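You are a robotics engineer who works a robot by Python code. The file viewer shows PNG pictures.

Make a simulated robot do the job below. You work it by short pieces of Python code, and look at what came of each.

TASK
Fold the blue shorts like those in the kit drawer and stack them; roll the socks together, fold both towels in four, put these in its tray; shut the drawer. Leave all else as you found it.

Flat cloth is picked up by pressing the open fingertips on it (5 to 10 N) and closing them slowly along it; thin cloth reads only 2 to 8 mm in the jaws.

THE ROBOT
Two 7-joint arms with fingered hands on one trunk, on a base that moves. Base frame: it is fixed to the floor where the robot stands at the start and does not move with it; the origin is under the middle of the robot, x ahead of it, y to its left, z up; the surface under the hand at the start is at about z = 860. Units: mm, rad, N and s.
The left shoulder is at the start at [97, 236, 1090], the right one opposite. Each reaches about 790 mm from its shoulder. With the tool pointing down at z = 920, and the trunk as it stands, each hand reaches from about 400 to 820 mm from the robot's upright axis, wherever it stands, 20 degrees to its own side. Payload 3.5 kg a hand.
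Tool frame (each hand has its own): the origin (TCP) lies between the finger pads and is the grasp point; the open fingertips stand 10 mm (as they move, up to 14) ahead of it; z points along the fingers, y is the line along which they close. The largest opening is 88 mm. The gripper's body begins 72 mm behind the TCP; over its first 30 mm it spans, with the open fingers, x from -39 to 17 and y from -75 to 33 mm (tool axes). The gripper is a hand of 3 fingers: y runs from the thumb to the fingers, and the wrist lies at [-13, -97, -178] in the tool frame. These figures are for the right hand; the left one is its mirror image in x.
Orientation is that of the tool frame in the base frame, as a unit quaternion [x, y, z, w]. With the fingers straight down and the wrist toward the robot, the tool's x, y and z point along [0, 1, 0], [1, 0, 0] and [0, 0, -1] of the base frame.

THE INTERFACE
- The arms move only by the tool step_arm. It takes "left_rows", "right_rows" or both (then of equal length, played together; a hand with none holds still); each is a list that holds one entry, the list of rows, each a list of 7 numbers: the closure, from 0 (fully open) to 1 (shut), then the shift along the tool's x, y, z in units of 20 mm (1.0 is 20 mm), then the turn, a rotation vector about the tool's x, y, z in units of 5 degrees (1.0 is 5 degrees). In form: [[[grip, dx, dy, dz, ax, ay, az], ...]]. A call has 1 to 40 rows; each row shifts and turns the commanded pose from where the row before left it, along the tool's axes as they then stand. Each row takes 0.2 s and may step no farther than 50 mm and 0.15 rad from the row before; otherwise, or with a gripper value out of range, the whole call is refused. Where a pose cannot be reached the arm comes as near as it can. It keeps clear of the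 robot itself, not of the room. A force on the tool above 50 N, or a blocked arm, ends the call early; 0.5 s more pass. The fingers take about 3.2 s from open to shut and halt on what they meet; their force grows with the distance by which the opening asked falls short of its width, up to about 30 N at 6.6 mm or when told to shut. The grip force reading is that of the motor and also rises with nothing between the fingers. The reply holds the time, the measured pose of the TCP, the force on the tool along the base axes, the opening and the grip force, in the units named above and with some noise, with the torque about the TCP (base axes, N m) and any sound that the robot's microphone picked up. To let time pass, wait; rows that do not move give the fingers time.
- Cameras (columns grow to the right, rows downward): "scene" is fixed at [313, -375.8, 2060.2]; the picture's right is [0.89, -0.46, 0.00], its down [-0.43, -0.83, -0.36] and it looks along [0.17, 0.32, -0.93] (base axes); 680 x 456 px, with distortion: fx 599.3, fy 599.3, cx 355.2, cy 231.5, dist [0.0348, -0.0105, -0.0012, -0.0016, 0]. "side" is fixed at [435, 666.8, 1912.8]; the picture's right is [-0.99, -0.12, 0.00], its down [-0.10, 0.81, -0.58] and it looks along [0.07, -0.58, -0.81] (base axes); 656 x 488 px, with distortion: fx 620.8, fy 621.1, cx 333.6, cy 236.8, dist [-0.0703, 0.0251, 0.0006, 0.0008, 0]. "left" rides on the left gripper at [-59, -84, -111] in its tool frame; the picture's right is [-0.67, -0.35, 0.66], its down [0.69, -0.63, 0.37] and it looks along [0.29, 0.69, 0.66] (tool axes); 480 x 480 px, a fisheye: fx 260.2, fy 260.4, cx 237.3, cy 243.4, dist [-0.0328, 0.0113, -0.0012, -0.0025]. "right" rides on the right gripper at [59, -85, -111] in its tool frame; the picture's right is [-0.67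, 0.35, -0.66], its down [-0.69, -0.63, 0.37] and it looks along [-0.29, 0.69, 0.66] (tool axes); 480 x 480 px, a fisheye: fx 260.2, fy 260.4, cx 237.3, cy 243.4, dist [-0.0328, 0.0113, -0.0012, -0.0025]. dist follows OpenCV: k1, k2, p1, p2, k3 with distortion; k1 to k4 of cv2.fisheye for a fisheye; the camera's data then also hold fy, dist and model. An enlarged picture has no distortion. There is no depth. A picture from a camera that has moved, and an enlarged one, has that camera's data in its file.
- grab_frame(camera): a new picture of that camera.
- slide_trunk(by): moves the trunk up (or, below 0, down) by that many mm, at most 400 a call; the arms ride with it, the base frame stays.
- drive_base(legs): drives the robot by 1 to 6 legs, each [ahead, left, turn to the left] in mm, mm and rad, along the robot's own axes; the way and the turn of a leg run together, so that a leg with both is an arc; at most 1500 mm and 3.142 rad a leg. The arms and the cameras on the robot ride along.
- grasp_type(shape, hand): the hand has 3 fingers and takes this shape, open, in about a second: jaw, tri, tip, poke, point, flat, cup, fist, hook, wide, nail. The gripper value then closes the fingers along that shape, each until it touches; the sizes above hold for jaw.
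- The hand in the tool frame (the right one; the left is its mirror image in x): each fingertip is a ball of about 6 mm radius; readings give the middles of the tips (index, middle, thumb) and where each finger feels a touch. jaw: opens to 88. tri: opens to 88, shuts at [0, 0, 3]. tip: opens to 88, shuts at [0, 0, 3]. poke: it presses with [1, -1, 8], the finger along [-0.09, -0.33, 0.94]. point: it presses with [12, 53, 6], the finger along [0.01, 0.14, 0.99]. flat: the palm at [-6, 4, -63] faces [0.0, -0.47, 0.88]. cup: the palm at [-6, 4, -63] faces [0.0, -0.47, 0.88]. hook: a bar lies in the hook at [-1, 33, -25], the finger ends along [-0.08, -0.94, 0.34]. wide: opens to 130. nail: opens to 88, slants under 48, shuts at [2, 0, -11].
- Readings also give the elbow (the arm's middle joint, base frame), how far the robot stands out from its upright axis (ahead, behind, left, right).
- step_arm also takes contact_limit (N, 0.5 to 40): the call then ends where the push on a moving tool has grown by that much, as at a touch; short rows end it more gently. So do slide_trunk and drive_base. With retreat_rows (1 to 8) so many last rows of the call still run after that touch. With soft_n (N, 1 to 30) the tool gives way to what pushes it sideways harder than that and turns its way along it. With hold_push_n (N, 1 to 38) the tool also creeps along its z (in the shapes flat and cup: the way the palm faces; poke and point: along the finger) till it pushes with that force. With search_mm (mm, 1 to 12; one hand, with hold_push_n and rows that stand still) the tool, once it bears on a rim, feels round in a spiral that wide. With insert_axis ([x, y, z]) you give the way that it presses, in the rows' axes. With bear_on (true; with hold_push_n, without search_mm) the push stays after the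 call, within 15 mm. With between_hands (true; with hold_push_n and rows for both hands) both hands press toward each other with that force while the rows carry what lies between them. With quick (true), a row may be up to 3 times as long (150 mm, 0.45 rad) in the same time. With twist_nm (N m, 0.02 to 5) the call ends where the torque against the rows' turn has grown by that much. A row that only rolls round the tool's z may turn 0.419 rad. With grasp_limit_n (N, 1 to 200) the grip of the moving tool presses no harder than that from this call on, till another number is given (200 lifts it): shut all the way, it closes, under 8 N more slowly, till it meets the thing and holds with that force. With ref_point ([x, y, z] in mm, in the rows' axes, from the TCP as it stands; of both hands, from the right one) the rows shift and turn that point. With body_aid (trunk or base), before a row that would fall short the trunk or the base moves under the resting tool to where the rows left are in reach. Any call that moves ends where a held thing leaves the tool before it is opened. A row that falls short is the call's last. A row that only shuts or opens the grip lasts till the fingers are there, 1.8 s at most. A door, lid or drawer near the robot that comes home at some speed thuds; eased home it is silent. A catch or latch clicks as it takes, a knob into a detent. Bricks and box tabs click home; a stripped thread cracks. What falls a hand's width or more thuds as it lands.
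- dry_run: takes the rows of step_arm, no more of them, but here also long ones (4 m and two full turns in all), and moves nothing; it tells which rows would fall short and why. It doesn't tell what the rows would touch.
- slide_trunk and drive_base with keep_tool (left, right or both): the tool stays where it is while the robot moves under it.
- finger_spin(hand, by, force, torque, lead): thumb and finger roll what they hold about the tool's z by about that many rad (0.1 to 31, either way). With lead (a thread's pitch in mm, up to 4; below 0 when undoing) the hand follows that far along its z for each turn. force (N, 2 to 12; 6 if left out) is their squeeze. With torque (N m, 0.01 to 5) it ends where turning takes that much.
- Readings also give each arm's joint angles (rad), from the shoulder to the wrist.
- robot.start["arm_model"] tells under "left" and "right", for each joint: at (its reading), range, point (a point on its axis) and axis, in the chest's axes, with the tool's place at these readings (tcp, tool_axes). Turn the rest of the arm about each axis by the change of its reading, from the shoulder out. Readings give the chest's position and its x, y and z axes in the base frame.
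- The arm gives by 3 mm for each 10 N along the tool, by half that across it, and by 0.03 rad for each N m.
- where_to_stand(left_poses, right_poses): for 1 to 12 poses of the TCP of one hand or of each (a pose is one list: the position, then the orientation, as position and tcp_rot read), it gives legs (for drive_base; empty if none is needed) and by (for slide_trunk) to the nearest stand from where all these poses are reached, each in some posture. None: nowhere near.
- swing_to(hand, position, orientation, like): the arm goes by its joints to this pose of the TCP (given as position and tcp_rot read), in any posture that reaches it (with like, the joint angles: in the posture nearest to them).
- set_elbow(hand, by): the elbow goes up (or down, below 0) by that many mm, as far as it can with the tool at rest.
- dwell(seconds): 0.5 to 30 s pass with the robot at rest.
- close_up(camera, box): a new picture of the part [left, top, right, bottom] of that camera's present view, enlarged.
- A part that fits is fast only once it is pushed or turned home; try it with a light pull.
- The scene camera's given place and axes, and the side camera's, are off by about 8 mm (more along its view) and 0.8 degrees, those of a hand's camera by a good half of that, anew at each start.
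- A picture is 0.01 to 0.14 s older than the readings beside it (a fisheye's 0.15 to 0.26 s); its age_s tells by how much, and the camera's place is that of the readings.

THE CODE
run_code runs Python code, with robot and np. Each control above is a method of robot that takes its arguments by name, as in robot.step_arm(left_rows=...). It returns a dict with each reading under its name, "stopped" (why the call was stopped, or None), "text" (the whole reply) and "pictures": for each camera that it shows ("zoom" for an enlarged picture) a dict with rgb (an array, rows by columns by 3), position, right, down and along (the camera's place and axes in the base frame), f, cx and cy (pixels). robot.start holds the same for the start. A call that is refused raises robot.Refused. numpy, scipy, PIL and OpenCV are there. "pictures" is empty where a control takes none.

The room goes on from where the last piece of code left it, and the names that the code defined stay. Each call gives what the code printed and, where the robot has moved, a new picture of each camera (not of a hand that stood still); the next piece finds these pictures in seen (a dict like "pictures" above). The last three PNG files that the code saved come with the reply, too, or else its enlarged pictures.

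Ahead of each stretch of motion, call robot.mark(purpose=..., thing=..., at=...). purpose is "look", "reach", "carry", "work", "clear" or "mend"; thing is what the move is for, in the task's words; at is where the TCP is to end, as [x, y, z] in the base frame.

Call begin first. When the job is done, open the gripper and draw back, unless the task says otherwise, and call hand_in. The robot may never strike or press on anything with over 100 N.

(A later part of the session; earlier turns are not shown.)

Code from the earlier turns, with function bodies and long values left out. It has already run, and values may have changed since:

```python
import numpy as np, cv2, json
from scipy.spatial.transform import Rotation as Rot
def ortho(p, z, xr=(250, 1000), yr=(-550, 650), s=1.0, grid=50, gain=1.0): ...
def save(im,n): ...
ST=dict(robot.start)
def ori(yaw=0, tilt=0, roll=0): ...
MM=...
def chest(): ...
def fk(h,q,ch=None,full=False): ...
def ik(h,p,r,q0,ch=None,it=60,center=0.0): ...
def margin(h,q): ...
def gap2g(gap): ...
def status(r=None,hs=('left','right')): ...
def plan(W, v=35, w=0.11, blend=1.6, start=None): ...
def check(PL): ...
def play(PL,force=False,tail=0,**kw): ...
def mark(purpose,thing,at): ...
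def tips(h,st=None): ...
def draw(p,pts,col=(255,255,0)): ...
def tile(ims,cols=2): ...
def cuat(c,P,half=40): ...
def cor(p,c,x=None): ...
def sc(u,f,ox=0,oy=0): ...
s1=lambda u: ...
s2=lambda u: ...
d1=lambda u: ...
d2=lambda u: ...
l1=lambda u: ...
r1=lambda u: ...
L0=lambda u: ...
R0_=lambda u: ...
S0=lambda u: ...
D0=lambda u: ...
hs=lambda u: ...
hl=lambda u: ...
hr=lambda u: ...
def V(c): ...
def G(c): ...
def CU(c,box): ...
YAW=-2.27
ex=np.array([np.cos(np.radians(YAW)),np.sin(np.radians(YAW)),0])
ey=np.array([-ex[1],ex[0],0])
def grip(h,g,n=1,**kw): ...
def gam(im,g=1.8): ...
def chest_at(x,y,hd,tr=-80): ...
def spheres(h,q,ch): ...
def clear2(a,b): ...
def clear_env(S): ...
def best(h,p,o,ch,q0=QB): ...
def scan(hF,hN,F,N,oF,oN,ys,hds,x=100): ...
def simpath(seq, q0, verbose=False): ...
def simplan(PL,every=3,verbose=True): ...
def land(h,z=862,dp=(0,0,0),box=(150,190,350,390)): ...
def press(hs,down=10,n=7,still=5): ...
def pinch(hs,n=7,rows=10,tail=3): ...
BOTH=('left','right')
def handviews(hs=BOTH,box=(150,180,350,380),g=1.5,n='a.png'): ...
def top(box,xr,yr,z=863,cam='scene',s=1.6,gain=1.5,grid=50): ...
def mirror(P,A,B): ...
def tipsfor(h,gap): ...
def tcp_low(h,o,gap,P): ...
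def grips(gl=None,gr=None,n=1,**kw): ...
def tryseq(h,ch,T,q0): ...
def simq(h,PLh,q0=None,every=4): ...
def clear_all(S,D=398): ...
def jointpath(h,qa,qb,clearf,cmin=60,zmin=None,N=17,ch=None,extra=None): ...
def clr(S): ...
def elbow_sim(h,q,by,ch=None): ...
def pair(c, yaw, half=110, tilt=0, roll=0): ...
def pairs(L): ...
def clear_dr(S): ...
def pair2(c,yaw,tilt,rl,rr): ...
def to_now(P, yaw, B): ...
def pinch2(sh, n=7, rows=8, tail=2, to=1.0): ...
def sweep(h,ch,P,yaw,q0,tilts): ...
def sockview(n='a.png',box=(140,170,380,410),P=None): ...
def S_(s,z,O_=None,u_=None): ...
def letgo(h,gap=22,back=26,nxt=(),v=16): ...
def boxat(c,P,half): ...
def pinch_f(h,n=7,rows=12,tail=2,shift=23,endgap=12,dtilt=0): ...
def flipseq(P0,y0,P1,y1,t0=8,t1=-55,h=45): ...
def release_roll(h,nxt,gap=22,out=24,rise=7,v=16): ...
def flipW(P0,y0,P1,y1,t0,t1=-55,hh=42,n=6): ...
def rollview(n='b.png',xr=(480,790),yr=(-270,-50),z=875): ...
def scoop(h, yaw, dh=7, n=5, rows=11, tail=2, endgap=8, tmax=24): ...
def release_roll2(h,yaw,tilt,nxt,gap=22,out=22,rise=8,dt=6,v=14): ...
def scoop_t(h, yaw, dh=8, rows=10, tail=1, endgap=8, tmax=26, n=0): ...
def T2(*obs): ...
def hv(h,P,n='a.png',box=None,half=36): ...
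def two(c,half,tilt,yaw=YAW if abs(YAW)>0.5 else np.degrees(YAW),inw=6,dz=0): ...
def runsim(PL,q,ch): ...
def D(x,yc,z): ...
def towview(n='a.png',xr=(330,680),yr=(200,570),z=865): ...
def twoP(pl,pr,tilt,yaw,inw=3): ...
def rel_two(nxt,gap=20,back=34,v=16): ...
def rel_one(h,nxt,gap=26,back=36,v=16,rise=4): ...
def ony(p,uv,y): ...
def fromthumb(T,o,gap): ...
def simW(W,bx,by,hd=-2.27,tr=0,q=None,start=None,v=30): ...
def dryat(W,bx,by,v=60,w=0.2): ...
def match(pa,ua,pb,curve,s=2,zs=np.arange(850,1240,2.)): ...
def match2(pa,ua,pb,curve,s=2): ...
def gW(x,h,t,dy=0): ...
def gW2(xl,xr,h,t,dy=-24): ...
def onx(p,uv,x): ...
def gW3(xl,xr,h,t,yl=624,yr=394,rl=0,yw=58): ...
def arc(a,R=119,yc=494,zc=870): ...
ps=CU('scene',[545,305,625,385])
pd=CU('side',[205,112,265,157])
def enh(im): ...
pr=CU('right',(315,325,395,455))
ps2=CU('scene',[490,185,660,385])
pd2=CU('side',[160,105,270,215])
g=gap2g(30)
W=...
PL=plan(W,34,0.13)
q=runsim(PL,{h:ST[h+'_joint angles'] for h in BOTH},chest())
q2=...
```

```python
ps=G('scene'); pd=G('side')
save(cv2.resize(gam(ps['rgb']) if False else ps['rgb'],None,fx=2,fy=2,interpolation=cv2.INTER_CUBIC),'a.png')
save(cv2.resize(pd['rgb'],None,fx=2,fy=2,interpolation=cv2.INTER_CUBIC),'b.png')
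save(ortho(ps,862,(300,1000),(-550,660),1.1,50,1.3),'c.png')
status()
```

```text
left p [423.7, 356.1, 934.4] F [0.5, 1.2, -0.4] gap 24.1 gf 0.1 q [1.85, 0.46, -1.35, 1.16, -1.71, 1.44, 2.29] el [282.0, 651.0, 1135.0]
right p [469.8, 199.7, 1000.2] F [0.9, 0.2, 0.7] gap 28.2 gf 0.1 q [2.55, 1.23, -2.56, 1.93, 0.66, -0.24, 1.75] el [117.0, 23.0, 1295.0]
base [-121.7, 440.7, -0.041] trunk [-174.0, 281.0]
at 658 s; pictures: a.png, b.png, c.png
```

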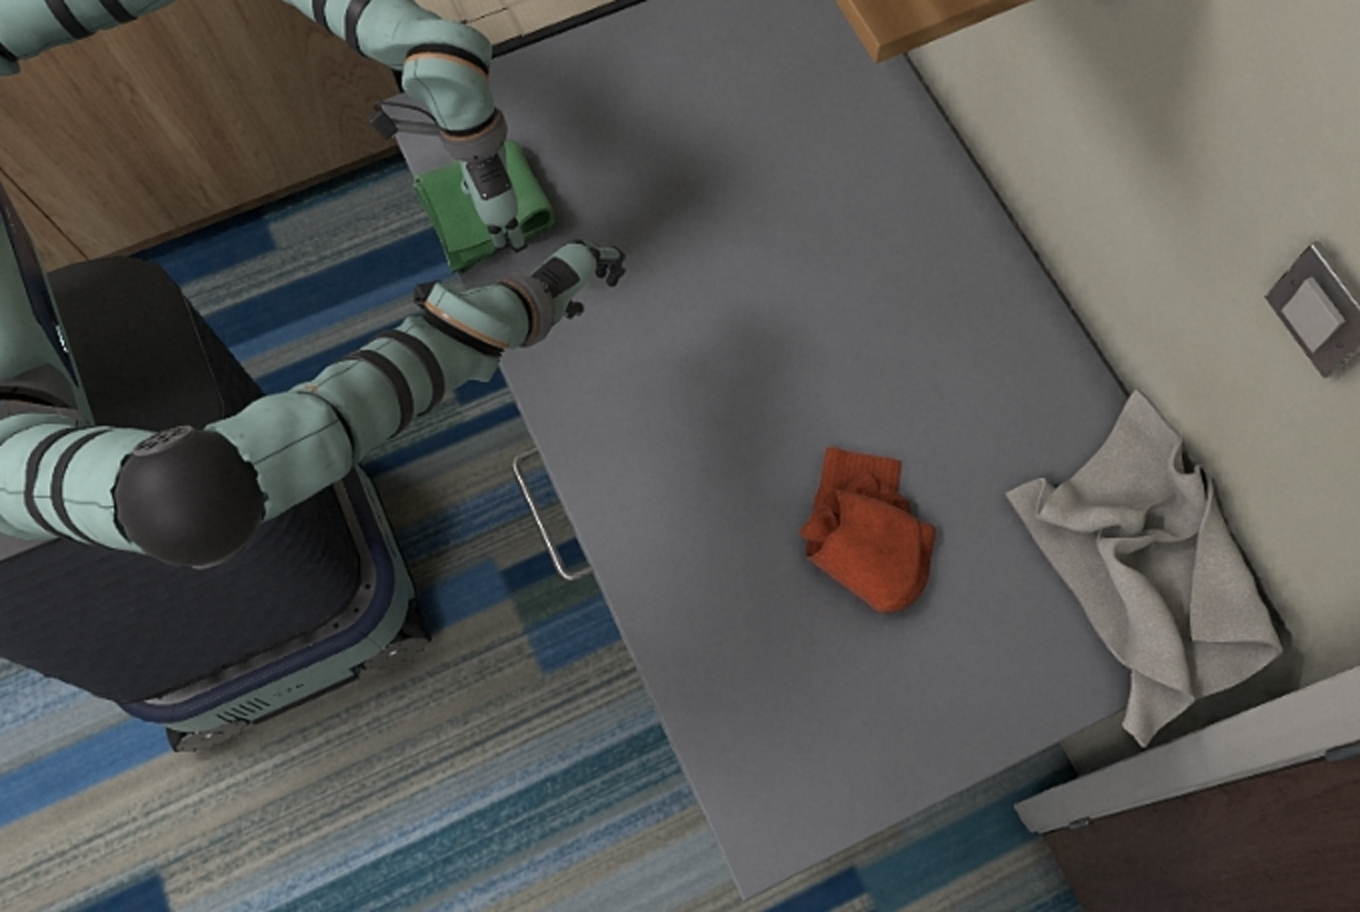

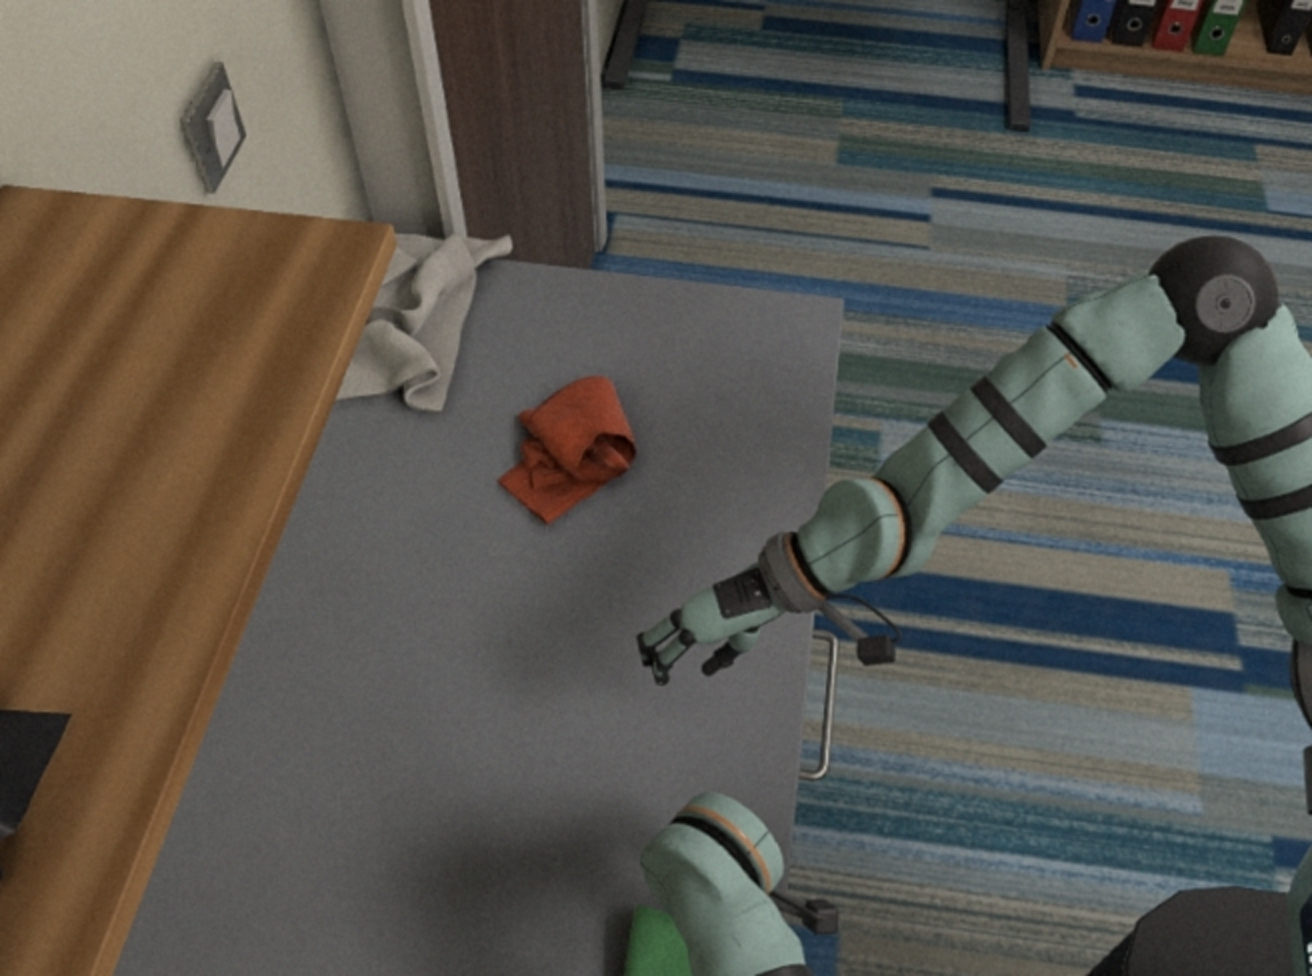

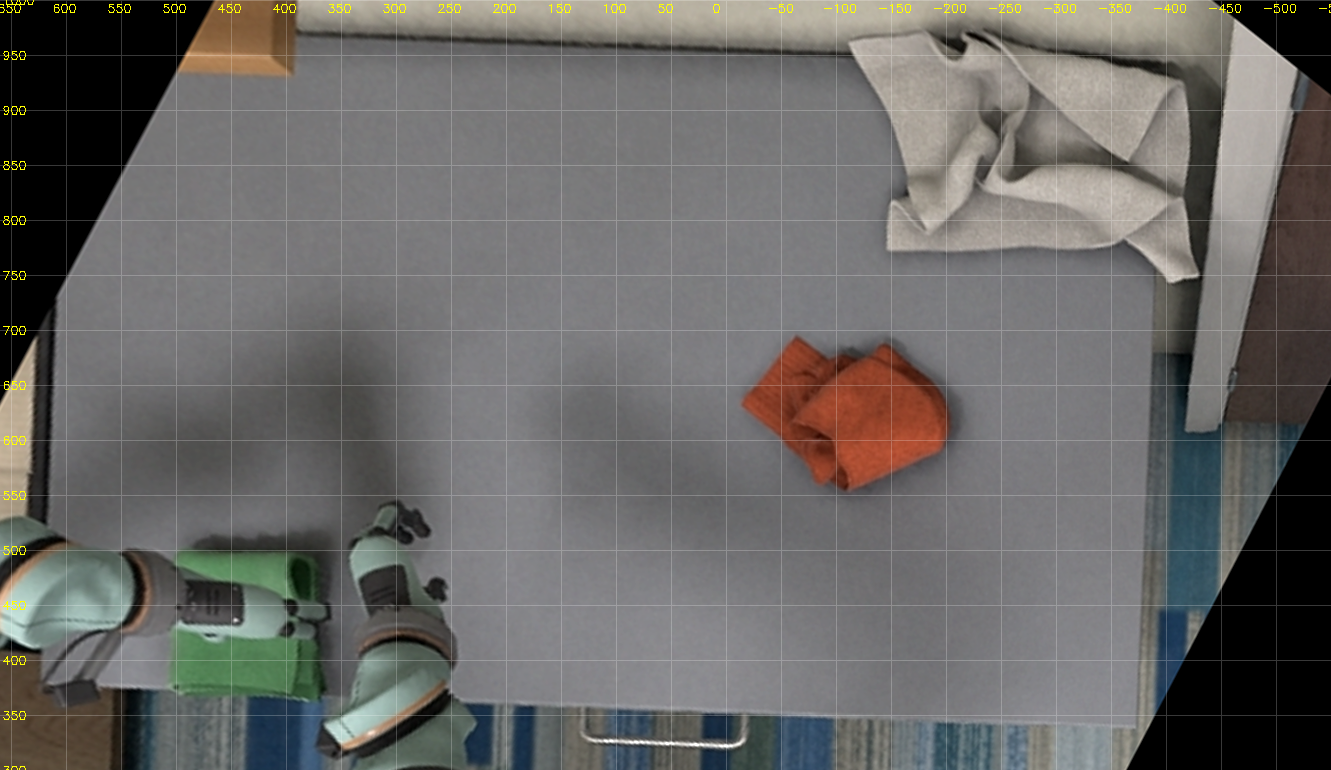

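```python
z1=CU('scene',[490,185,660,385]); z2=CU('side',[160,105,270,215])
save(enh(z1['rgb']) if False else np.clip(z1['rgb']*1.35,0,255).astype(np.uint8),'a.png'); save(np.clip(z2['rgb']*1.5,0,255).astype(np.uint8),'b.png')
print(z1['rgb'].shape,z2['rgb'].shape)
print(MM['left']['rng'].round(2).tolist())
ch=chest(); q0=np.array(ST['left_joint angles'])
for tgt,o in [((470,590,1010),ori(-5,14)),((480,570,1020),ori(0,10))]:
  for like in ([1.27,0.57,-0.29,1.4,1.48,-2.13,1.28],[1.395,1.604,-0.574,2.265,2.08,-1.864,1.649]):
    q1,e=ik('left',tgt,o,like,ch,80,0.0); print(tgt,q1.round(2),round(e,2),round(margin('left',q1),2))
    for t in np.linspace(0,1,7):
        f=fk('left',q0+(q1-q0)*t,ch,True); print('   ',f[0].round(),f[1][:,2].round(2),'env',round(clear_env(spheres('left',q0+(q1-q0)*t,ch))))
```

```text
(455, 680, 3) (489, 656, 3)
[[-1.15, 2.97], [-0.4, 2.57], [-2.57, 2.57], [0.03, 2.51], [-2.86, 2.86], [-2.86, 2.86], [-3.0, 3.0]]
(470, 590, 1010) [ 1.08  0.7  -0.3   1.99  1.28 -2.15  1.45] 0.1 0.52
    [420. 356. 937.] [-0.01  0.26 -0.96] env 126
    [ 395.  256. 1008.] [ 0.01 -0.43 -0.91] env 182
    [ 424.  241. 1125.] [ 0.16 -0.85 -0.51] env 186
    [ 497.  311. 1186.] [ 0.48 -0.84 -0.26] env 164
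    [ 549.  411. 1153.] [ 0.67 -0.61 -0.42] env 149
    [ 534.  503. 1073.] [ 0.54 -0.35 -0.77] env 143
    [ 470.  590. 1010.] [ 0.24 -0.02 -0.97] env 146
(470, 590, 1010) [ 1.31  1.06 -0.73  2.01  1.34 -1.76  1.59] 0.01 0.51
    [420. 356. 937.] [-0.01  0.26 -0.96] env 126
    [406. 288. 997.] [-0.01 -0.33 -0.94] env 176
    [ 432.  276. 1092.] [ 0.1  -0.75 -0.65] env 215
    [ 492.  328. 1153.] [ 0.36 -0.83 -0.42] env 208
    [ 540.  416. 1141.] [ 0.57 -0.66 -0.49] env 206
    [ 534.  506. 1075.] [ 0.52 -0.37 -0.76] env 210
    [ 470.  590. 1010.] [ 0.24 -0.02 -0.97] env 192
(480, 570, 1020) [ 1.21  0.65 -0.38  1.88  1.36 -2.3   1.63] 0.07 0.56
    [420. 356. 937.] [-0.01  0.26 -0.96] env 126
    [ 400.  251. 1014.] [ 0.02 -0.43 -0.9 ] env 188
    [ 434.  233. 1135.] [ 0.17 -0.85 -0.5 ] env 196
    [ 510.  301. 1195.] [ 0.49 -0.83 -0.27] env 176
    [ 561.  398. 1157.] [ 0.66 -0.6  -0.45] env 160
    [ 543.  486. 1076.] [ 0.49 -0.33 -0.81] env 149
    [ 480.  570. 1020.] [ 0.17  0.   -0.98] env 144
(480, 570, 1020) [ 1.44  0.97 -0.8   1.89  1.45 -1.91  1.72] 0.0 0.62
    [420. 356. 937.] [-0.01  0.26 -0.96] env 126
    [ 408.  280. 1003.] [-0.   -0.34 -0.94] env 182
    [ 438.  262. 1105.] [ 0.11 -0.76 -0.64] env 223
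    [ 504.  313. 1166.] [ 0.38 -0.83 -0.41] env 216
    [ 554.  399. 1149.] [ 0.58 -0.64 -0.5 ] env 198
    [ 545.  487. 1080.] [ 0.49 -0.35 -0.8 ] env 215
    [ 480.  570. 1020.] [ 0.17  0.   -0.98] env 204
at 658 s; pictures: a.png, b.png
```

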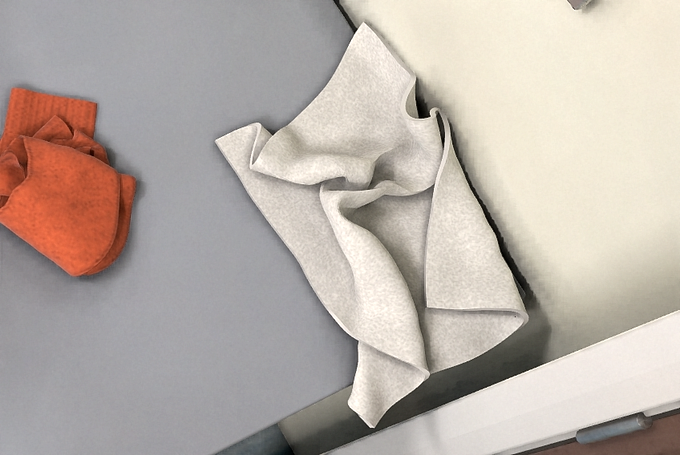

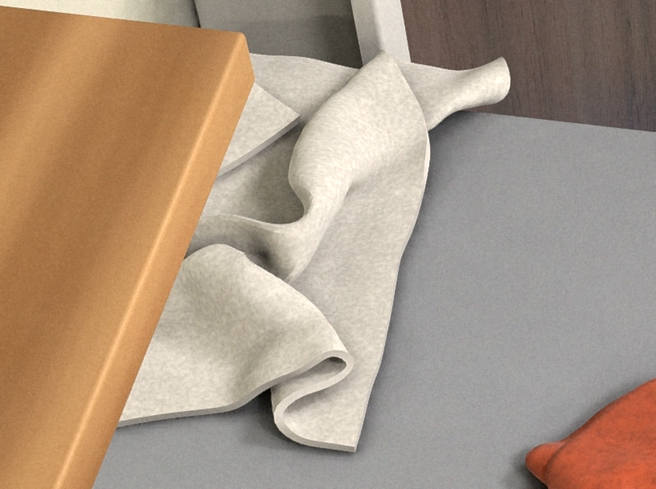

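```python
def simone(h,Wl,q=None,ch=None,v=30,show=False):
    ch=ch or chest(); q=np.array(ST[h+'_joint angles']) if q is None else np.array(q)
    f=fk(h,q,ch,True); PL=plan({h:Wl},v,0.06,1.6,start={h:(f[0],Rot.from_matrix(f[1]),0.5)})[h]
    mg=9;er=0;jm=0;env=999
    for i,(p,o,g) in enumerate(PL):
        q2,e=ik(h,p,o,q,ch,30,0.0); jm=max(jm,np.abs(q2-q).max()); q=q2; mg=min(mg,margin(h,q)); er=max(er,e); env=min(env,clear_env(spheres(h,q,ch)))
        if show and i%3==0: print(i,p.round(),q.round(2))
    return q,round(mg,2),round(er,1),round(jm,2),round(env),len(PL)
end=((480,570,1020),ori(0,14),0.5)
q,*r=simone('left',[((424,480,960),ori(-88,15),.5),((424,660,950),ori(-88,45),.5),((360,672,965),ori(-45,46),.5),((380,610,990),ori(-15,50),.5),end],show=True); print(q.round(2),r)
res=[]
for y1 in (520,580,640):
  for t1 in (30,45,60):
    for x2 in (360,420):
      for t2 in (40,55):
        for z in (960,1000):
          Wl=[((424,y1,z),ori(-85,t1),.5),((x2,y1+15,z+10),ori(-40,t2),.5),end]
          q,*r=simone('left',Wl); res.append((q[5]<0,r,(y1,t1,x2,t2,z),q.round(2).tolist()))
for x in res:
    if x[0]: print(x)
```

```text
390. 666. 958.] [ 0.42  1.35 -0.26  1.84 -0.64  0.77  1.54]
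27 [375. 669. 961.] [ 0.2   1.41 -0.11  2.04 -0.56  0.45  1.66]
30 [361. 670. 965.] [ 0.01  1.47  0.    2.21 -0.48  0.12  1.79]
33 [367. 651. 973.] [ 0.15  1.56 -0.19  2.36 -0.32 -0.34  1.91]
36 [374. 630. 982.] [ 0.44  1.51 -0.46  2.49 -0.03 -0.8   1.84]
39 [382. 610. 990.] [ 0.35  0.35  0.    2.49  0.55 -1.25  0.59]
42 [408. 599. 998.] [ 0.57  0.26 -0.    2.44  0.64 -1.7   0.75]
45 [ 434.  588. 1006.] [ 0.78  0.17  0.01  2.29  0.72 -2.03  0.88]
48 [ 460.  578. 1014.] [ 0.96  0.08  0.06  2.1   0.76 -2.29  0.98]
51 [ 480.  570. 1020.] [ 1.1   0.03  0.11  1.92  0.75 -2.42  1.05]
[ 1.1   0.03  0.11  1.92  0.75 -2.42  1.05] [0.02, 7.2, np.float64(1.07), 85, 52]
(np.True_, [0.07, 0.1, np.float64(0.27), 91, 49], (520, 45, 360, 55, 960), [1.82, 1.16, -1.36, 1.95, 1.37, -1.5, 1.83])
(np.True_, [0.02, 0.2, np.float64(0.37), 128, 49], (520, 45, 360, 55, 1000), [1.97, 1.17, -1.56, 1.96, 1.37, -1.39, 1.86])
(np.True_, [0.24, 0.3, np.float64(0.28), 88, 49], (520, 45, 420, 55, 960), [1.94, 1.17, -1.51, 1.96, 1.37, -1.41, 1.85])
(np.True_, [0.22, 0.3, np.float64(0.3), 128, 49], (520, 45, 420, 55, 1000), [2.1, 1.16, -1.72, 1.95, 1.36, -1.29, 1.88])
(np.True_, [0.05, 0.1, np.float64(0.38), 48, 52], (520, 60, 360, 40, 960), [2.17, 1.15, -1.81, 1.95, 1.35, -1.24, 1.89])
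(np.True_, [0.04, 0.2, np.float64(0.45), 87, 52], (520, 60, 360, 40, 1000), [2.34, 1.11, -2.04, 1.95, 1.34, -1.09, 1.93])
(np.True_, [0.07, 0.1, np.float64(0.21), 48, 54], (520, 60, 360, 55, 960), [1.7, 1.13, -1.2, 1.95, 1.37, -1.6, 1.81])
(np.True_, [0.03, 0.2, np.float64(0.24), 87, 54], (520, 60, 360, 55, 1000), [1.81, 1.16, -1.34, 1.95, 1.37, -1.51, 1.83])
(np.True_, [0.27, 0.3, np.float64(0.4), 48, 52], (520, 60, 420, 40, 960), [2.39, 1.09, -2.1, 1.95, 1.33, -1.05, 1.94])
(np.True_, [0.19, 0.2, np.float64(0.42), 87, 52], (520, 60, 420, 40, 1000), [2.58, 0.96, -2.38, 1.94, 1.29, -0.83, 2.02])
(np.True_, [0.24, 0.2, np.float64(0.21), 48, 54], (520, 60, 420, 55, 960), [1.83, 1.16, -1.37, 1.95, 1.37, -1.5, 1.83])
(np.True_, [0.22, 0.2, np.float64(0.24), 87, 54], (520, 60, 420, 55, 1000), [1.95, 1.17, -1.53, 1.96, 1.37, -1.4, 1.85])
(np.True_, [0.07, 0.2, np.float64(0.58), 126, 42], (580, 30, 360, 40, 960), [2.34, 1.11, -2.04, 1.95, 1.34, -1.09, 1.93])
(np.True_, [0.03, 0.3, np.float64(0.94), 128, 42], (580, 30, 360, 40, 1000), [2.67, 0.86, -2.53, 1.93, 1.25, -0.69, 2.08])
(np.True_, [0.09, 0.2, np.float64(0.2), 112, 47], (580, 30, 360, 55, 960), [1.65, 1.12, -1.13, 1.95, 1.37, -1.64, 1.8])
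(np.True_, [0.06, 0.2, np.float64(0.2), 128, 47], (580, 30, 360, 55, 1000), [1.7, 1.13, -1.2, 1.95, 1.37, -1.6, 1.81])
(np.True_, [0.02, 0.3, np.float64(0.56), 123, 42], (580, 30, 420, 40, 960), [2.58, 0.96, -2.39, 1.94, 1.29, -0.82, 2.02])
(np.True_, [0.02, 0.2, np.float64(0.92), 128, 42], (580, 30, 420, 40, 1000), [2.68, 0.85, -2.55, 1.93, 1.25, -0.67, 2.09])
(np.True_, [0.25, 0.2, np.float64(0.2), 95, 47], (580, 30, 420, 55, 960), [1.81, 1.16, -1.35, 1.95, 1.37, -1.51, 1.83])
(np.True_, [0.23, 0.2, np.float64(0.2), 128, 47], (580, 30, 420, 55, 1000), [1.91, 1.17, -1.48, 1.96, 1.37, -1.43, 1.85])
(np.True_, [0.07, 0.2, np.float64(0.36), 95, 47], (580, 45, 360, 40, 960), [2.1, 1.16, -1.72, 1.96, 1.36, -1.29, 1.88])
(np.True_, [0.05, 0.1, np.float64(0.53), 128, 47], (580, 45, 360, 40, 1000), [2.3, 1.12, -1.99, 1.95, 1.34, -1.12, 1.92])
(np.True_, [0.09, 0.1, np.float64(0.19), 91, 49], (580, 45, 360, 55, 960), [1.62, 1.11, -1.09, 1.95, 1.37, -1.67, 1.79])
(np.True_, [0.06, 0.1, np.float64(0.19), 128, 49], (580, 45, 360, 55, 1000), [1.66, 1.12, -1.15, 1.95, 1.37, -1.64, 1.8])
(np.True_, [0.28, 0.2, np.float64(0.42), 95, 47], (580, 45, 420, 40, 960), [2.44, 1.06, -2.17, 1.95, 1.33, -1.0, 1.96])
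(np.True_, [0.02, 0.2, np.float64(0.59), 128, 47], (580, 45, 420, 40, 1000), [2.68, 0.85, -2.54, 1.93, 1.25, -0.68, 2.09])
(np.True_, [0.25, 0.1, np.float64(0.19), 88, 49], (580, 45, 420, 55, 960), [1.77, 1.15, -1.3, 1.95, 1.37, -1.54, 1.82])
(np.True_, [0.23, 0.1, np.float64(0.19), 128, 49], (580, 45, 420, 55, 1000), [1.85, 1.16, -1.41, 1.95, 1.37, -1.48, 1.84])
(np.True_, [0.07, 0.3, np.float64(0.26), 48, 52], (580, 60, 360, 40, 960), [1.94, 1.17, -1.51, 1.96, 1.37, -1.41, 1.85])
(np.True_, [0.05, 0.2, np.float64(0.33), 87, 52], (580, 60, 360, 40, 1000), [2.06, 1.17, -1.68, 1.96, 1.36, -1.32, 1.87])
(np.True_, [0.09, 0.1, np.float64(0.17), 48, 54], (580, 60, 360, 55, 960), [1.6, 1.1, -1.06, 1.95, 1.37, -1.69, 1.79])
(np.True_, [0.06, 0.1, np.float64(0.18), 87, 54], (580, 60, 360, 55, 1000), [1.64, 1.11, -1.12, 1.95, 1.37, -1.65, 1.8])
(np.True_, [0.27, 0.2, np.float64(0.34), 48, 52], (580, 60, 420, 40, 960), [2.3, 1.12, -1.99, 1.95, 1.34, -1.12, 1.92])
(np.True_, [0.27, 0.2, np.float64(0.45), 87, 52], (580, 60, 420, 40, 1000), [2.52, 1.01, -2.29, 1.94, 1.31, -0.91, 1.99])
(np.True_, [0.25, 0.1, np.float64(0.17), 48, 54], (580, 60, 420, 55, 960), [1.75, 1.14, -1.26, 1.95, 1.37, -1.56, 1.82])
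(np.True_, [0.23, 0.1, np.float64(0.18), 87, 54], (580, 60, 420, 55, 1000), [1.82, 1.16, -1.36, 1.95, 1.37, -1.5, 1.83])
(np.True_, [0.14, 0.2, np.float64(0.34), 126, 42], (640, 30, 360, 40, 960), [1.67, 1.12, -1.16, 1.95, 1.37, -1.63, 1.8])
(np.True_, [0.14, 0.2, np.float64(0.54), 128, 42], (640, 30, 360, 40, 1000), [1.56, 1.08, -1.02, 1.95, 1.37, -1.72, 1.78])
(np.True_, [0.13, 0.2, np.float64(0.18), 113, 47], (640, 30, 360, 55, 960), [1.55, 1.07, -0.99, 1.95, 1.37, -1.74, 1.78])
(np.True_, [0.12, 0.2, np.float64(0.21), 128, 47], (640, 30, 360, 55, 1000), [1.56, 1.08, -1.01, 1.95, 1.37, -1.73, 1.78])
(np.True_, [0.3, 0.2, np.float64(0.35), 123, 42], (640, 30, 420, 40, 960), [2.24, 1.14, -1.9, 1.95, 1.35, -1.18, 1.91])
(np.True_, [0.29, 0.2, np.float64(0.47), 128, 42], (640, 30, 420, 40, 1000), [2.51, 1.02, -2.27, 1.94, 1.31, -0.92, 1.98])
(np.True_, [0.27, 0.2, np.float64(0.17), 96, 47], (640, 30, 420, 55, 960), [1.69, 1.13, -1.19, 1.95, 1.37, -1.61, 1.81])
(np.True_, [0.26, 0.2, np.float64(0.19), 128, 47], (640, 30, 420, 55, 1000), [1.73, 1.14, -1.24, 1.95, 1.37, -1.57, 1.81])
(np.True_, [0.14, 0.2, np.float64(0.33), 95, 47], (640, 45, 360, 40, 960), [1.66, 1.12, -1.15, 1.95, 1.37, -1.63, 1.8])
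(np.True_, [0.14, 0.1, np.float64(0.42), 128, 47], (640, 45, 360, 40, 1000), [1.56, 1.08, -1.01, 1.95, 1.37, -1.72, 1.78])
(np.True_, [0.13, 0.2, np.float64(0.18), 91, 49], (640, 45, 360, 55, 960), [1.55, 1.08, -1.0, 1.95, 1.37, -1.73, 1.78])
(np.True_, [0.12, 0.3, np.float64(0.21), 128, 49], (640, 45, 360, 55, 1000), [1.57, 1.08, -1.02, 1.95, 1.37, -1.72, 1.78])
(np.True_, [0.3, 0.2, np.float64(0.35), 95, 47], (640, 45, 420, 40, 960), [2.2, 1.15, -1.85, 1.95, 1.35, -1.21, 1.9])
(np.True_, [0.3, 0.3, np.float64(0.47), 128, 47], (640, 45, 420, 40, 1000), [2.44, 1.06, -2.18, 1.95, 1.32, -0.99, 1.96])
(np.True_, [0.27, 0.2, np.float64(0.18), 89, 49], (640, 45, 420, 55, 960), [1.69, 1.13, -1.19, 1.95, 1.37, -1.61, 1.81])
(np.True_, [0.26, 0.2, np.float64(0.19), 128, 49], (640, 45, 420, 55, 1000), [1.74, 1.14, -1.25, 1.95, 1.37, -1.57, 1.81])
(np.True_, [0.14, 0.2, np.float64(0.32), 48, 52], (640, 60, 360, 40, 960), [1.66, 1.12, -1.15, 1.95, 1.37, -1.63, 1.8])
(np.True_, [0.14, 0.1, np.float64(0.47), 87, 52], (640, 60, 360, 40, 1000), [1.56, 1.08, -1.02, 1.95, 1.37, -1.72, 1.78])
(np.True_, [0.13, 0.1, np.float64(0.18), 48, 54], (640, 60, 360, 55, 960), [1.55, 1.08, -1.0, 1.95, 1.37, -1.73, 1.78])
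(np.True_, [0.12, 0.2, np.float64(0.22), 87, 54], (640, 60, 360, 55, 1000), [1.57, 1.08, -1.02, 1.95, 1.37, -1.72, 1.78])
(np.True_, [0.29, 0.2, np.float64(0.36), 48, 52], (640, 60, 420, 40, 960), [2.17, 1.15, -1.82, 1.95, 1.35, -1.23, 1.89])
(np.True_, [0.3, 0.2, np.float64(0.49), 87, 52], (640, 60, 420, 40, 1000), [2.4, 1.08, -2.12, 1.95, 1.33, -1.04, 1.95])
(np.True_, [0.27, 0.1, np.float64(0.17), 48, 54], (640, 60, 420, 55, 960), [1.69, 1.13, -1.19, 1.95, 1.37, -1.61, 1.81])
(np.True_, [0.26, 0.1, np.float64(0.19), 87, 54], (640, 60, 420, 55, 1000), [1.74, 1.14, -1.25, 1.95, 1.37, -1.57, 1.82])
at 658 s; pictures: none, as the robot has not moved
```

```python
print({k:v for k,v in ST.items() if 'stand' in k or 'out' in k})
gL=gap2g(32); gR=gap2g(34)
W0={'left':[((424,565,980),ori(-85,45),gL),((425,590,995),ori(-40,55),gL),((515,571,1000),ori(0,14),gL)],
    'right':[((485,220,1000),ori(28,26),gR),((495,240,1000),ori(36,36),gR),((505,256,995),ori(45,46),gR)]}
PL0=plan(W0,45,0.13,1.8); print(len(PL0['left']),check(PL0))
q1=runsim(PL0,{h:ST[h+'_joint angles'] for h in BOTH},chest())
bx,by=60,-285
W1={'left':[((785,-160,900),ori(0,10),.5),((785,-160,866),ori(0,10),.5)],'right':[((722,-457,885),ori(45,55),.5),((757,-422,865),ori(45,55),.5)]}
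q2=simW(W1,bx,by,q=q1)
for oR in (ori(90,30),ori(45,55)*Rot.from_euler('z',-90,degrees=True),ori(45,55)*Rot.from_euler('z',90,degrees=True)):
    print(np.round(oR.as_matrix().T,2).tolist())
```

```text
{'stands out': [650.0, 250.0, 310.0, 490.0], "left joints allow a turn about the tool's z of": [0.524, -0.349], "right joints allow a turn about the tool's z of": [1.047, 0.0]}
24 ['every row is in reach']
err,marg,arms,env [  0.21   0.03 108.81 110.61] {'left': ([1.86, 1.11, -1.49, 1.81, 1.3, -1.34, 1.76], [229.0, 827.0, 1181.0]), 'right': ([1.26, 1.28, -1.1, 1.72, -0.14, 0.13, 1.59], [136.0, -46.0, 1083.0])}
err,marg,arms,env [  0.14   0.73 191.36 -30.53] {'left': ([1.66, 0.81, -1.53, 1.28, 1.15, -1.02, 1.51], [453.0, 41.0, 1094.0]), 'right': ([0.99, 0.7, -0.73, 1.16, -0.33, 0.42, 1.11], [357.0, -672.0, 929.0])}
[[-1.0, 0.0, 0.0], [0.0, 0.87, 0.5], [0.0, 0.5, -0.87]]
[[-0.41, -0.41, -0.82], [-0.71, 0.71, 0.0], [0.58, 0.58, -0.57]]
[[0.41, 0.41, 0.82], [0.71, -0.71, 0.0], [0.58, 0.58, -0.57]]
at 658 s; pictures: scene, side
```

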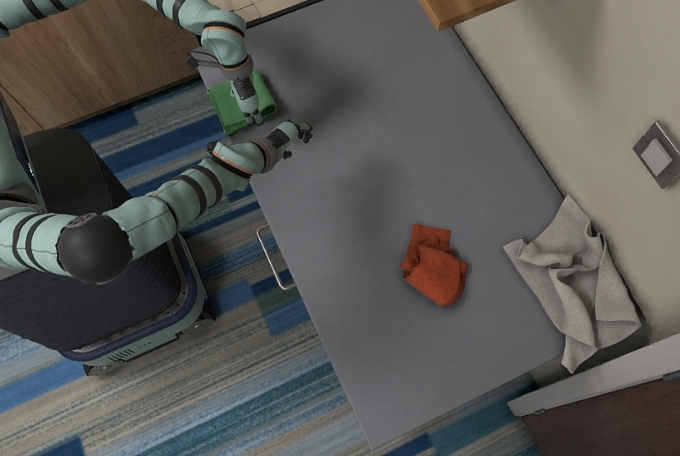

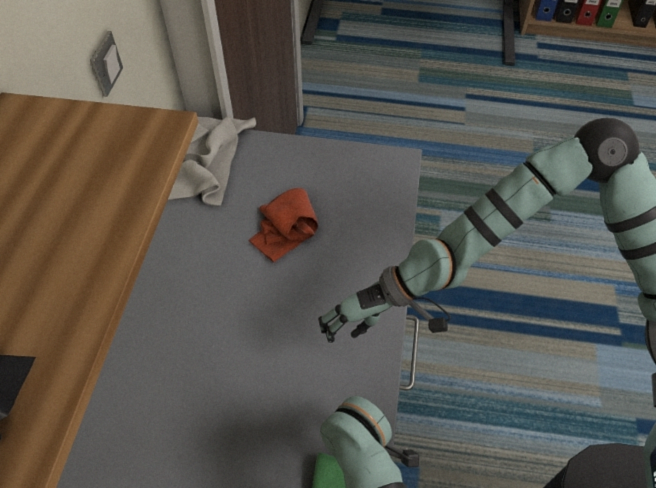

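```python
chW=chest_at(60,-285,-2.27,0)
print(MM['right']['rng'].round(2).tolist())
rs=np.random.RandomState(1)
def allik(h,p,o,ch,n=60):
    out=[]; m=MM[h]['rng']
    for k in range(n):
        q,e=ik(h,p,o,m[:,0]+(m[:,1]-m[:,0])*rs.rand(7),ch,120,0.4)
        if e<1 and not any(np.abs(q-x).max()<0.5 for x in out): out.append(q)
    return out
for yaw,t in ((-135,-55),(-120,-50),(-135,-40)):
    print(yaw,t)
    for q in allik('right',(760,-419,863),ori(yaw,t),chW):
        qq,*r=simone('right',[((730,-425,950),ori(yaw+30,t+15),1),((680,-440,1100),ori(-40,-5),1),((650,-455,1200),ori(5,25),1)],q=q,ch=chW)
        print('  ',q.round(2),round(margin('right',q),2),fk('right',q,chW,True)[2][3].round(),'->',qq.round(2),r)
```

```text
[[-1.15, 2.97], [-0.4, 2.57], [-2.57, 2.57], [0.03, 2.51], [-2.86, 2.86], [-2.86, 2.86], [-3.0, 3.0]]
-135 -55
   [ 1.65 -0.26  1.4   0.98 -0.25 -1.9   2.61] 0.14 [ 412. -395. 1022.] -> [ 1.74 -0.24  0.68  1.8   0.38 -2.4   0.46] [0.13, 0.3, np.float64(0.06), 33, 49]
   [ 1.32  0.43 -0.46  0.97  1.5  -1.89 -2.87] 0.14 [ 425. -575.  985.] -> [ 2.13  0.94 -1.26  2.37  2.13 -2.84 -2.98] [0.02, 216.2, np.float64(0.24), 33, 49]
   [ 1.38 -0.11  0.7   0.97  2.12  2.15 -1.62] 0.29 [ 412. -446.  968.] -> [ 2.83 -0.33  2.55  1.29  0.55  0.66 -2.98] [0.02, 177.9, np.float64(0.2), 33, 49]
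   [ 1.64  0.68 -1.37  0.98 -1.85  1.34 -0.58] 0.95 [ 437. -610. 1079.] -> [ 2.38  1.26 -1.62  1.82 -2.22  1.23 -2.36] [0.56, 0.2, np.float64(0.09), 33, 49]
   [ 1.96 -0.21  2.12  0.98  1.31  1.53 -1.72] 0.2 [ 418. -386. 1093.] -> [ 2.83 -0.33  2.55  1.29  0.55  0.66 -2.98] [0.02, 177.9, np.float64(0.11), 33, 49]
   [ 1.98  0.62 -2.16  0.98  2.7  -0.95  2.98] 0.02 [ 441. -571. 1155.] -> [ 2.5   1.26 -1.77  1.82  1.61 -1.14  1.46] [0.02, 0.3, np.float64(0.07), 33, 49]
   [ 1.92  0.65 -2.01  0.98 -1.13  1.01 -0.61] 0.55 [ 441. -582. 1143.] -> [ 2.79  1.17 -2.19  1.81 -1.96  0.88 -2.16] [0.18, 0.3, np.float64(0.08), 33, 49]
   [ 2.   -0.18  2.23  0.98 -1.04 -1.47  2.29] 0.22 [ 419. -389. 1104.] -> [ 2.89 -0.31  2.34  1.8  -0.94 -1.18 -0.78] [0.02, 0.3, np.float64(0.14), 33, 49]
   [ 1.32  0.43 -0.47  0.97 -2.83  1.88 -0.92] 0.03 [ 425. -576.  986.] -> [ 1.84  1.13 -0.84  1.81 -2.62  1.71 -2.72] [0.03, 0.3, np.float64(0.08), 33, 49]
-120 -50
   [ 1.85 -0.11  1.91  0.74  1.27  1.73 -1.9 ] 0.29 [ 432. -420. 1076.] -> [ 2.83 -0.33  2.55  1.29  0.55  0.66 -2.98] [0.02, 177.9, np.float64(0.13), 37, 44]
   [ 1.44  0.05  0.5   0.73  2.31  2.18 -1.78] 0.45 [ 430. -480.  996.] -> [ 1.55  0.76 -0.48  1.95  2.84  2.24 -2.98] [0.02, 73.9, np.float64(0.17), 37, 44]
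   [ 1.43  0.07  0.42  0.73  0.77 -2.18  2.92] 0.08 [ 431. -486.  994.] -> [ 1.57  0.07  0.32  1.79  0.98 -2.64  1.03] [0.02, 0.3, np.float64(0.1), 37, 44]
   [ 1.71  0.58 -1.48  0.74 -1.7   1.47 -1.05] 0.7 [ 445. -576. 1089.] -> [ 2.42  1.26 -1.67  1.82 -2.2   1.2  -2.34] [0.53, 0.3, np.float64(0.07), 37, 44]
   [ 1.54  0.52 -0.96  0.74 -2.27  1.71 -1.13] 0.59 [ 442. -574. 1048.] -> [ 2.06  1.23 -1.17  1.81 -2.42  1.49 -2.54] [0.39, 0.3, np.float64(0.07), 37, 44]
   [ 1.75 -0.13  1.59  0.74 -0.48 -1.87  2.41] 0.27 [ 430. -423. 1052.] -> [ 1.88 -0.36  0.91  1.81  0.09 -2.21  0.18] [0.02, 0.3, np.float64(0.07), 37, 44]
   [ 1.6  -0.1   1.15  0.74  1.77  2.04 -1.92] 0.3 [ 429. -439. 1023.] -> [ 2.83 -0.33  2.55  1.29  0.55  0.66 -2.98] [0.02, 177.9, np.float64(0.25), 37, 44]
   [ 1.66  0.58 -1.34  0.74  2.18 -1.53  2.98] 0.02 [ 444. -578. 1077.] -> [ 1.84  1.13 -0.84  1.81  1.57 -1.71  1.47] [0.03, 0.2, np.float64(0.07), 37, 44]
   [ 1.4   0.22  0.01  0.73  2.84  2.12 -1.56] 0.02 [ 433. -519.  995.] -> [ 1.55  0.76 -0.48  1.95  2.84  2.24 -2.98] [0.02, 73.9, np.float64(0.07), 37, 44]
   [ 1.9   0.54 -2.07  0.74 -1.04  1.24 -1.1 ] 0.49 [ 447. -554. 1129.] -> [ 2.85  1.14 -2.27  1.81 -1.92  0.81 -2.13] [0.12, 0.3, np.float64(0.07), 37, 44]
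   [ 1.84  0.57 -1.87  0.74  2.61 -1.31  2.82] 0.19 [ 447. -564. 1117.] -> [ 2.31  1.26 -1.52  1.82  1.6  -1.28  1.46] [0.19, 0.3, np.float64(0.05), 37, 44]
   [ 1.58 -0.1   1.1   0.74  0.04 -2.06  2.61] 0.3 [ 429. -441. 1020.] -> [ 1.63 -0.08  0.48  1.79  0.71 -2.56  0.77] [0.2, 0.3, np.float64(0.05), 37, 44]
-135 -40
   [ 1.67 -0.06  1.13  0.51 -0.16 -2.02  2.98] 0.02 [ 436. -445. 1048.] -> [ 1.65 -0.12  0.52  1.8   0.64 -2.52  0.7 ] [0.03, 0.3, np.float64(0.08), 45, 47]
   [ 1.69  0.41 -1.23  0.51  2.08 -1.79 -2.96] 0.04 [ 449. -525. 1075.] -> [ 2.13  0.94 -1.26  2.37  2.13 -2.84 -2.98] [0.02, 216.2, np.float64(0.34), 45, 47]
   [ 1.58  0.32 -0.65  0.51  1.61 -1.99 -2.91] 0.09 [ 446. -517. 1049.] -> [ 2.13  0.94 -1.26  2.37  2.13 -2.84 -2.98] [0.02, 216.2, np.float64(0.32), 45, 47]
   [ 1.79 -0.08  1.64  0.51 -0.71 -1.86  2.84] 0.17 [ 436. -434. 1068.] -> [ 1.88 -0.36  0.91  1.81  0.09 -2.21  0.18] [0.02, 0.3, np.float64(0.1), 45, 47]
   [ 1.64 -0.04  0.98  0.51  1.75  2.06 -1.51] 0.36 [ 436. -450. 1043.] -> [ 2.83 -0.33  2.55  1.29  0.55  0.66 -2.98] [0.02, 177.9, np.float64(0.17), 45, 47]
   [ 1.78 -0.08  1.61  0.51  1.27  1.87 -1.49] 0.32 [ 436. -435. 1067.] -> [ 2.83 -0.33  2.55  1.29  0.55  0.66 -2.98] [0.02, 177.9, np.float64(0.16), 45, 47]
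   [ 1.76  0.42 -1.52  0.51 -1.85  1.68 -0.89] 0.48 [ 450. -524. 1089.] -> [ 2.38  1.26 -1.61  1.82 -2.22  1.23 -2.36] [0.37, 0.3, np.float64(0.08), 45, 47]
   [ 1.93  0.36 -2.26  0.51 -1.01  1.47 -0.93] 0.3 [ 449. -504. 1118.] -> [ 2.91  1.09 -2.38  1.8  -1.85  0.73 -2.09] [0.05, 0.3, np.float64(0.08), 45, 47]
   [ 1.91 -0.04  2.16  0.51 -1.27 -1.69  2.75] 0.25 [ 437. -435. 1092.] -> [ 2.89 -0.31  2.34  1.8  -0.94 -1.18 -0.78] [0.02, 0.3, np.float64(0.11), 45, 47]
   [ 1.54  0.13  0.14  0.5   2.54  2.15 -1.35] 0.32 [ 441. -485. 1032.] -> [ 1.55  0.76 -0.48  1.95  2.84  2.24 -2.98] [0.02, 73.9, np.float64(0.1), 45, 47]
at 658 s; pictures: none, as the robot has not moved
```

```python
def Rz_(a): return Rot.from_euler('z',a,degrees=True)
oR0=ori(45,55)
WL={'left':[((783,-158,920),ori(0,22),1),((778,-145,1000),ori(-2,38),1),((768,-125,1110),ori(-4,55),1),((745,-108,1245),ori(-5,68),1)],
    'right':[((752,-428,920),oR0*Rz_(-35),1),((750,-430,1000),ori(35,60)*Rz_(-95),1),((748,-432,1110),ori(20,68)*Rz_(-155),1),((733,-434,1245),ori(2,75)*Rz_(-180),1)]}
q3=simW(WL,60,-285,q=q2)
def twoR(c,half,tl,tr=None,inw=4,dz=0):
    tr=tl if tr is None else tr; c=np.array(c,float)
    return {'left':(c+ey*half+[0,0,dz],ori(YAWd-inw,tl),1.0),'right':(c-ey*half-[0,0,dz],ori(YAWd+inw,tr)*Rz_(-180),1.0)}
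YAWd=YAW if abs(YAW)>0.5 else np.degrees(YAW); print(YAWd,ex,ey)
def seq(L): return {h:[x[h] for x in L] for h in BOTH}
for bx2 in (-125,-160):
    q4=simW(seq([twoR((385,-221,1230),163,60,65),twoR((375,-221,1165),163,55,60)]),bx2,-230,q=q3)
    q5=simW(seq([twoR((450,-224,1100),163,45,55),twoR((545,-228,1020),163,35,50)]),bx2,-230,q=q4)
    q6=simW(seq([twoR((450,-224,950),163,42,50),twoR((365,-221,880),163,44,50)]),bx2,-230,q=q5)
    q7=simW({'right':[((335,-390,895),ori(2,40)*Rz_(-180),.5),((370,-450,900),ori(40,45)*Rz_(-90),.5),((430,-440,885),ori(88,46),.5)]},bx2,-230,q=q6)
    q8=simW({'right':[((435,-385,868),ori(88,46),1),((435,-340,960),ori(88,25),1),((440,-220,1020),ori(88,-5),1),((445,-120,960),ori(88,-35),1),((447,-60,890),ori(88,-48),1)],},bx2,-230,q=q7)
```

```text
err,marg,arms,env [  0.27   0.56 191.65 -26.85] {'left': ([1.84, 1.31, -1.26, 1.85, 0.35, -1.08, 1.93], [372.0, 148.0, 1184.0]), 'right': ([2.4, 0.84, -1.63, 1.11, -1.86, 1.59, 0.24], [371.0, -594.0, 1293.0])}
-2.27 [ 0.99921527 -0.03960861  0.        ] [0.03960861 0.99921527 0.        ]
err,marg,arms,env [  9.12   0.02 222.44 114.16] {'left': ([1.05, 0.61, -0.0, 2.49, 0.93, -2.08, 1.25], [219.0, 117.0, 944.0]), 'right': ([2.48, 1.18, -1.59, 1.89, -1.76, 1.76, 0.59], [128.0, -626.0, 1300.0])}
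err,marg,arms,env [  0.21   0.04 214.28 110.91] {'left': ([0.99, 0.6, -0.21, 1.85, 0.69, -1.5, 0.97], [208.0, 115.0, 926.0]), 'right': ([2.11, 0.79, -1.7, 1.18, -1.72, 1.59, 0.23], [231.0, -548.0, 1214.0])}
err,marg,arms,env [  0.26   0.09 214.81  50.2 ] {'left': ([0.2, 0.59, -0.34, 2.42, 0.0, -1.15, 1.1], [-3.0, 161.0, 821.0]), 'right': ([1.94, 1.04, -1.76, 2.12, -2.08, 1.32, 1.08], [206.0, -626.0, 1181.0])}
err,marg,arms,env [  0.05   0.09 226.78  16.22] {'left': ([0.2, 0.59, -0.34, 2.42, 0.0, -1.15, 1.1], [-3.0, 161.0, 821.0]), 'right': ([1.3, 1.09, -1.37, 1.14, -0.38, 1.46, 0.79], [172.0, -681.0, 1043.0])}
err,marg,arms,env [137.16   0.02  -1.55   5.58] {'left': ([0.2, 0.59, -0.34, 2.42, 0.0, -1.15, 1.1], [-3.0, 161.0, 821.0]), 'right': ([2.2, -0.38, -2.29, 0.11, -0.92, 1.88, 1.82], [165.0, -242.0, 1111.0])}
err,marg,arms,env [  0.23   0.06 223.27 248.09] {'left': ([1.85, 1.57, -1.25, 2.45, 0.75, -1.45, 2.06], [89.0, 248.0, 1193.0]), 'right': ([2.45, 1.12, -1.61, 1.76, -1.77, 1.74, 0.51], [108.0, -613.0, 1296.0])}
err,marg,arms,env [  0.16   0.09 214.28 178.01] {'left': ([1.73, 1.17, -1.44, 1.72, 0.71, -0.97, 1.73], [183.0, 181.0, 1145.0]), 'right': ([2.08, 0.66, -1.71, 0.89, -1.7, 1.63, 0.06], [210.0, -513.0, 1199.0])}
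err,marg,arms,env [  0.23   0.16 214.82  50.2 ] {'left': ([1.18, 1.27, -1.47, 2.35, 0.07, -1.58, 2.35], [129.0, 237.0, 1047.0]), 'right': ([1.93, 1.01, -1.75, 1.98, -2.02, 1.3, 0.97], [178.0, -618.0, 1176.0])}
err,marg,arms,env [  0.06   0.16 226.76  16.23] {'left': ([1.18, 1.27, -1.47, 2.35, 0.07, -1.58, 2.35], [129.0, 237.0, 1047.0]), 'right': ([1.33, 0.95, -1.34, 0.87, -0.49, 1.62, 0.77], [163.0, -647.0, 1029.0])}
err,marg,arms,env [168.44   0.15 -16.4    5.58] {'left': ([1.18, 1.27, -1.47, 2.35, 0.07, -1.58, 2.35], [129.0, 237.0, 1047.0]), 'right': ([2.3, -0.25, -2.12, 0.44, -0.9, 1.63, 1.95], [140.0, -257.0, 1155.0])}
at 658 s; pictures: none, as the robot has not moved
```

```python
mark('reach','white towel',(700,-155,1000))
r=play(PL0); status(r)
```

```text
stopped: None | t 663.7 {"left joints allow a turn about the tool's z of": [2.618, -1.745], "right joints allow a turn about the tool's z of": [1.92, -4.887]}
left p [513.8, 571.7, 1000.3] F [-0.8, -1.5, -0.7] gap 33.0 gf 0.0 q [1.83, 1.12, -1.44, 1.84, 1.3, -1.37, 1.77] el [227.0, 833.0, 1177.0]
right p [505.4, 256.4, 995.2] F [-0.6, 1.4, 0.3] gap 32.3 gf 0.0 q [1.27, 1.3, -1.1, 1.73, -0.07, 0.12, 1.52] el [133.0, -46.0, 1087.0]
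base [-121.7, 440.7, -0.041] trunk [-174.0, 281.0]
at 664 s; pictures: scene, right, left, side
```

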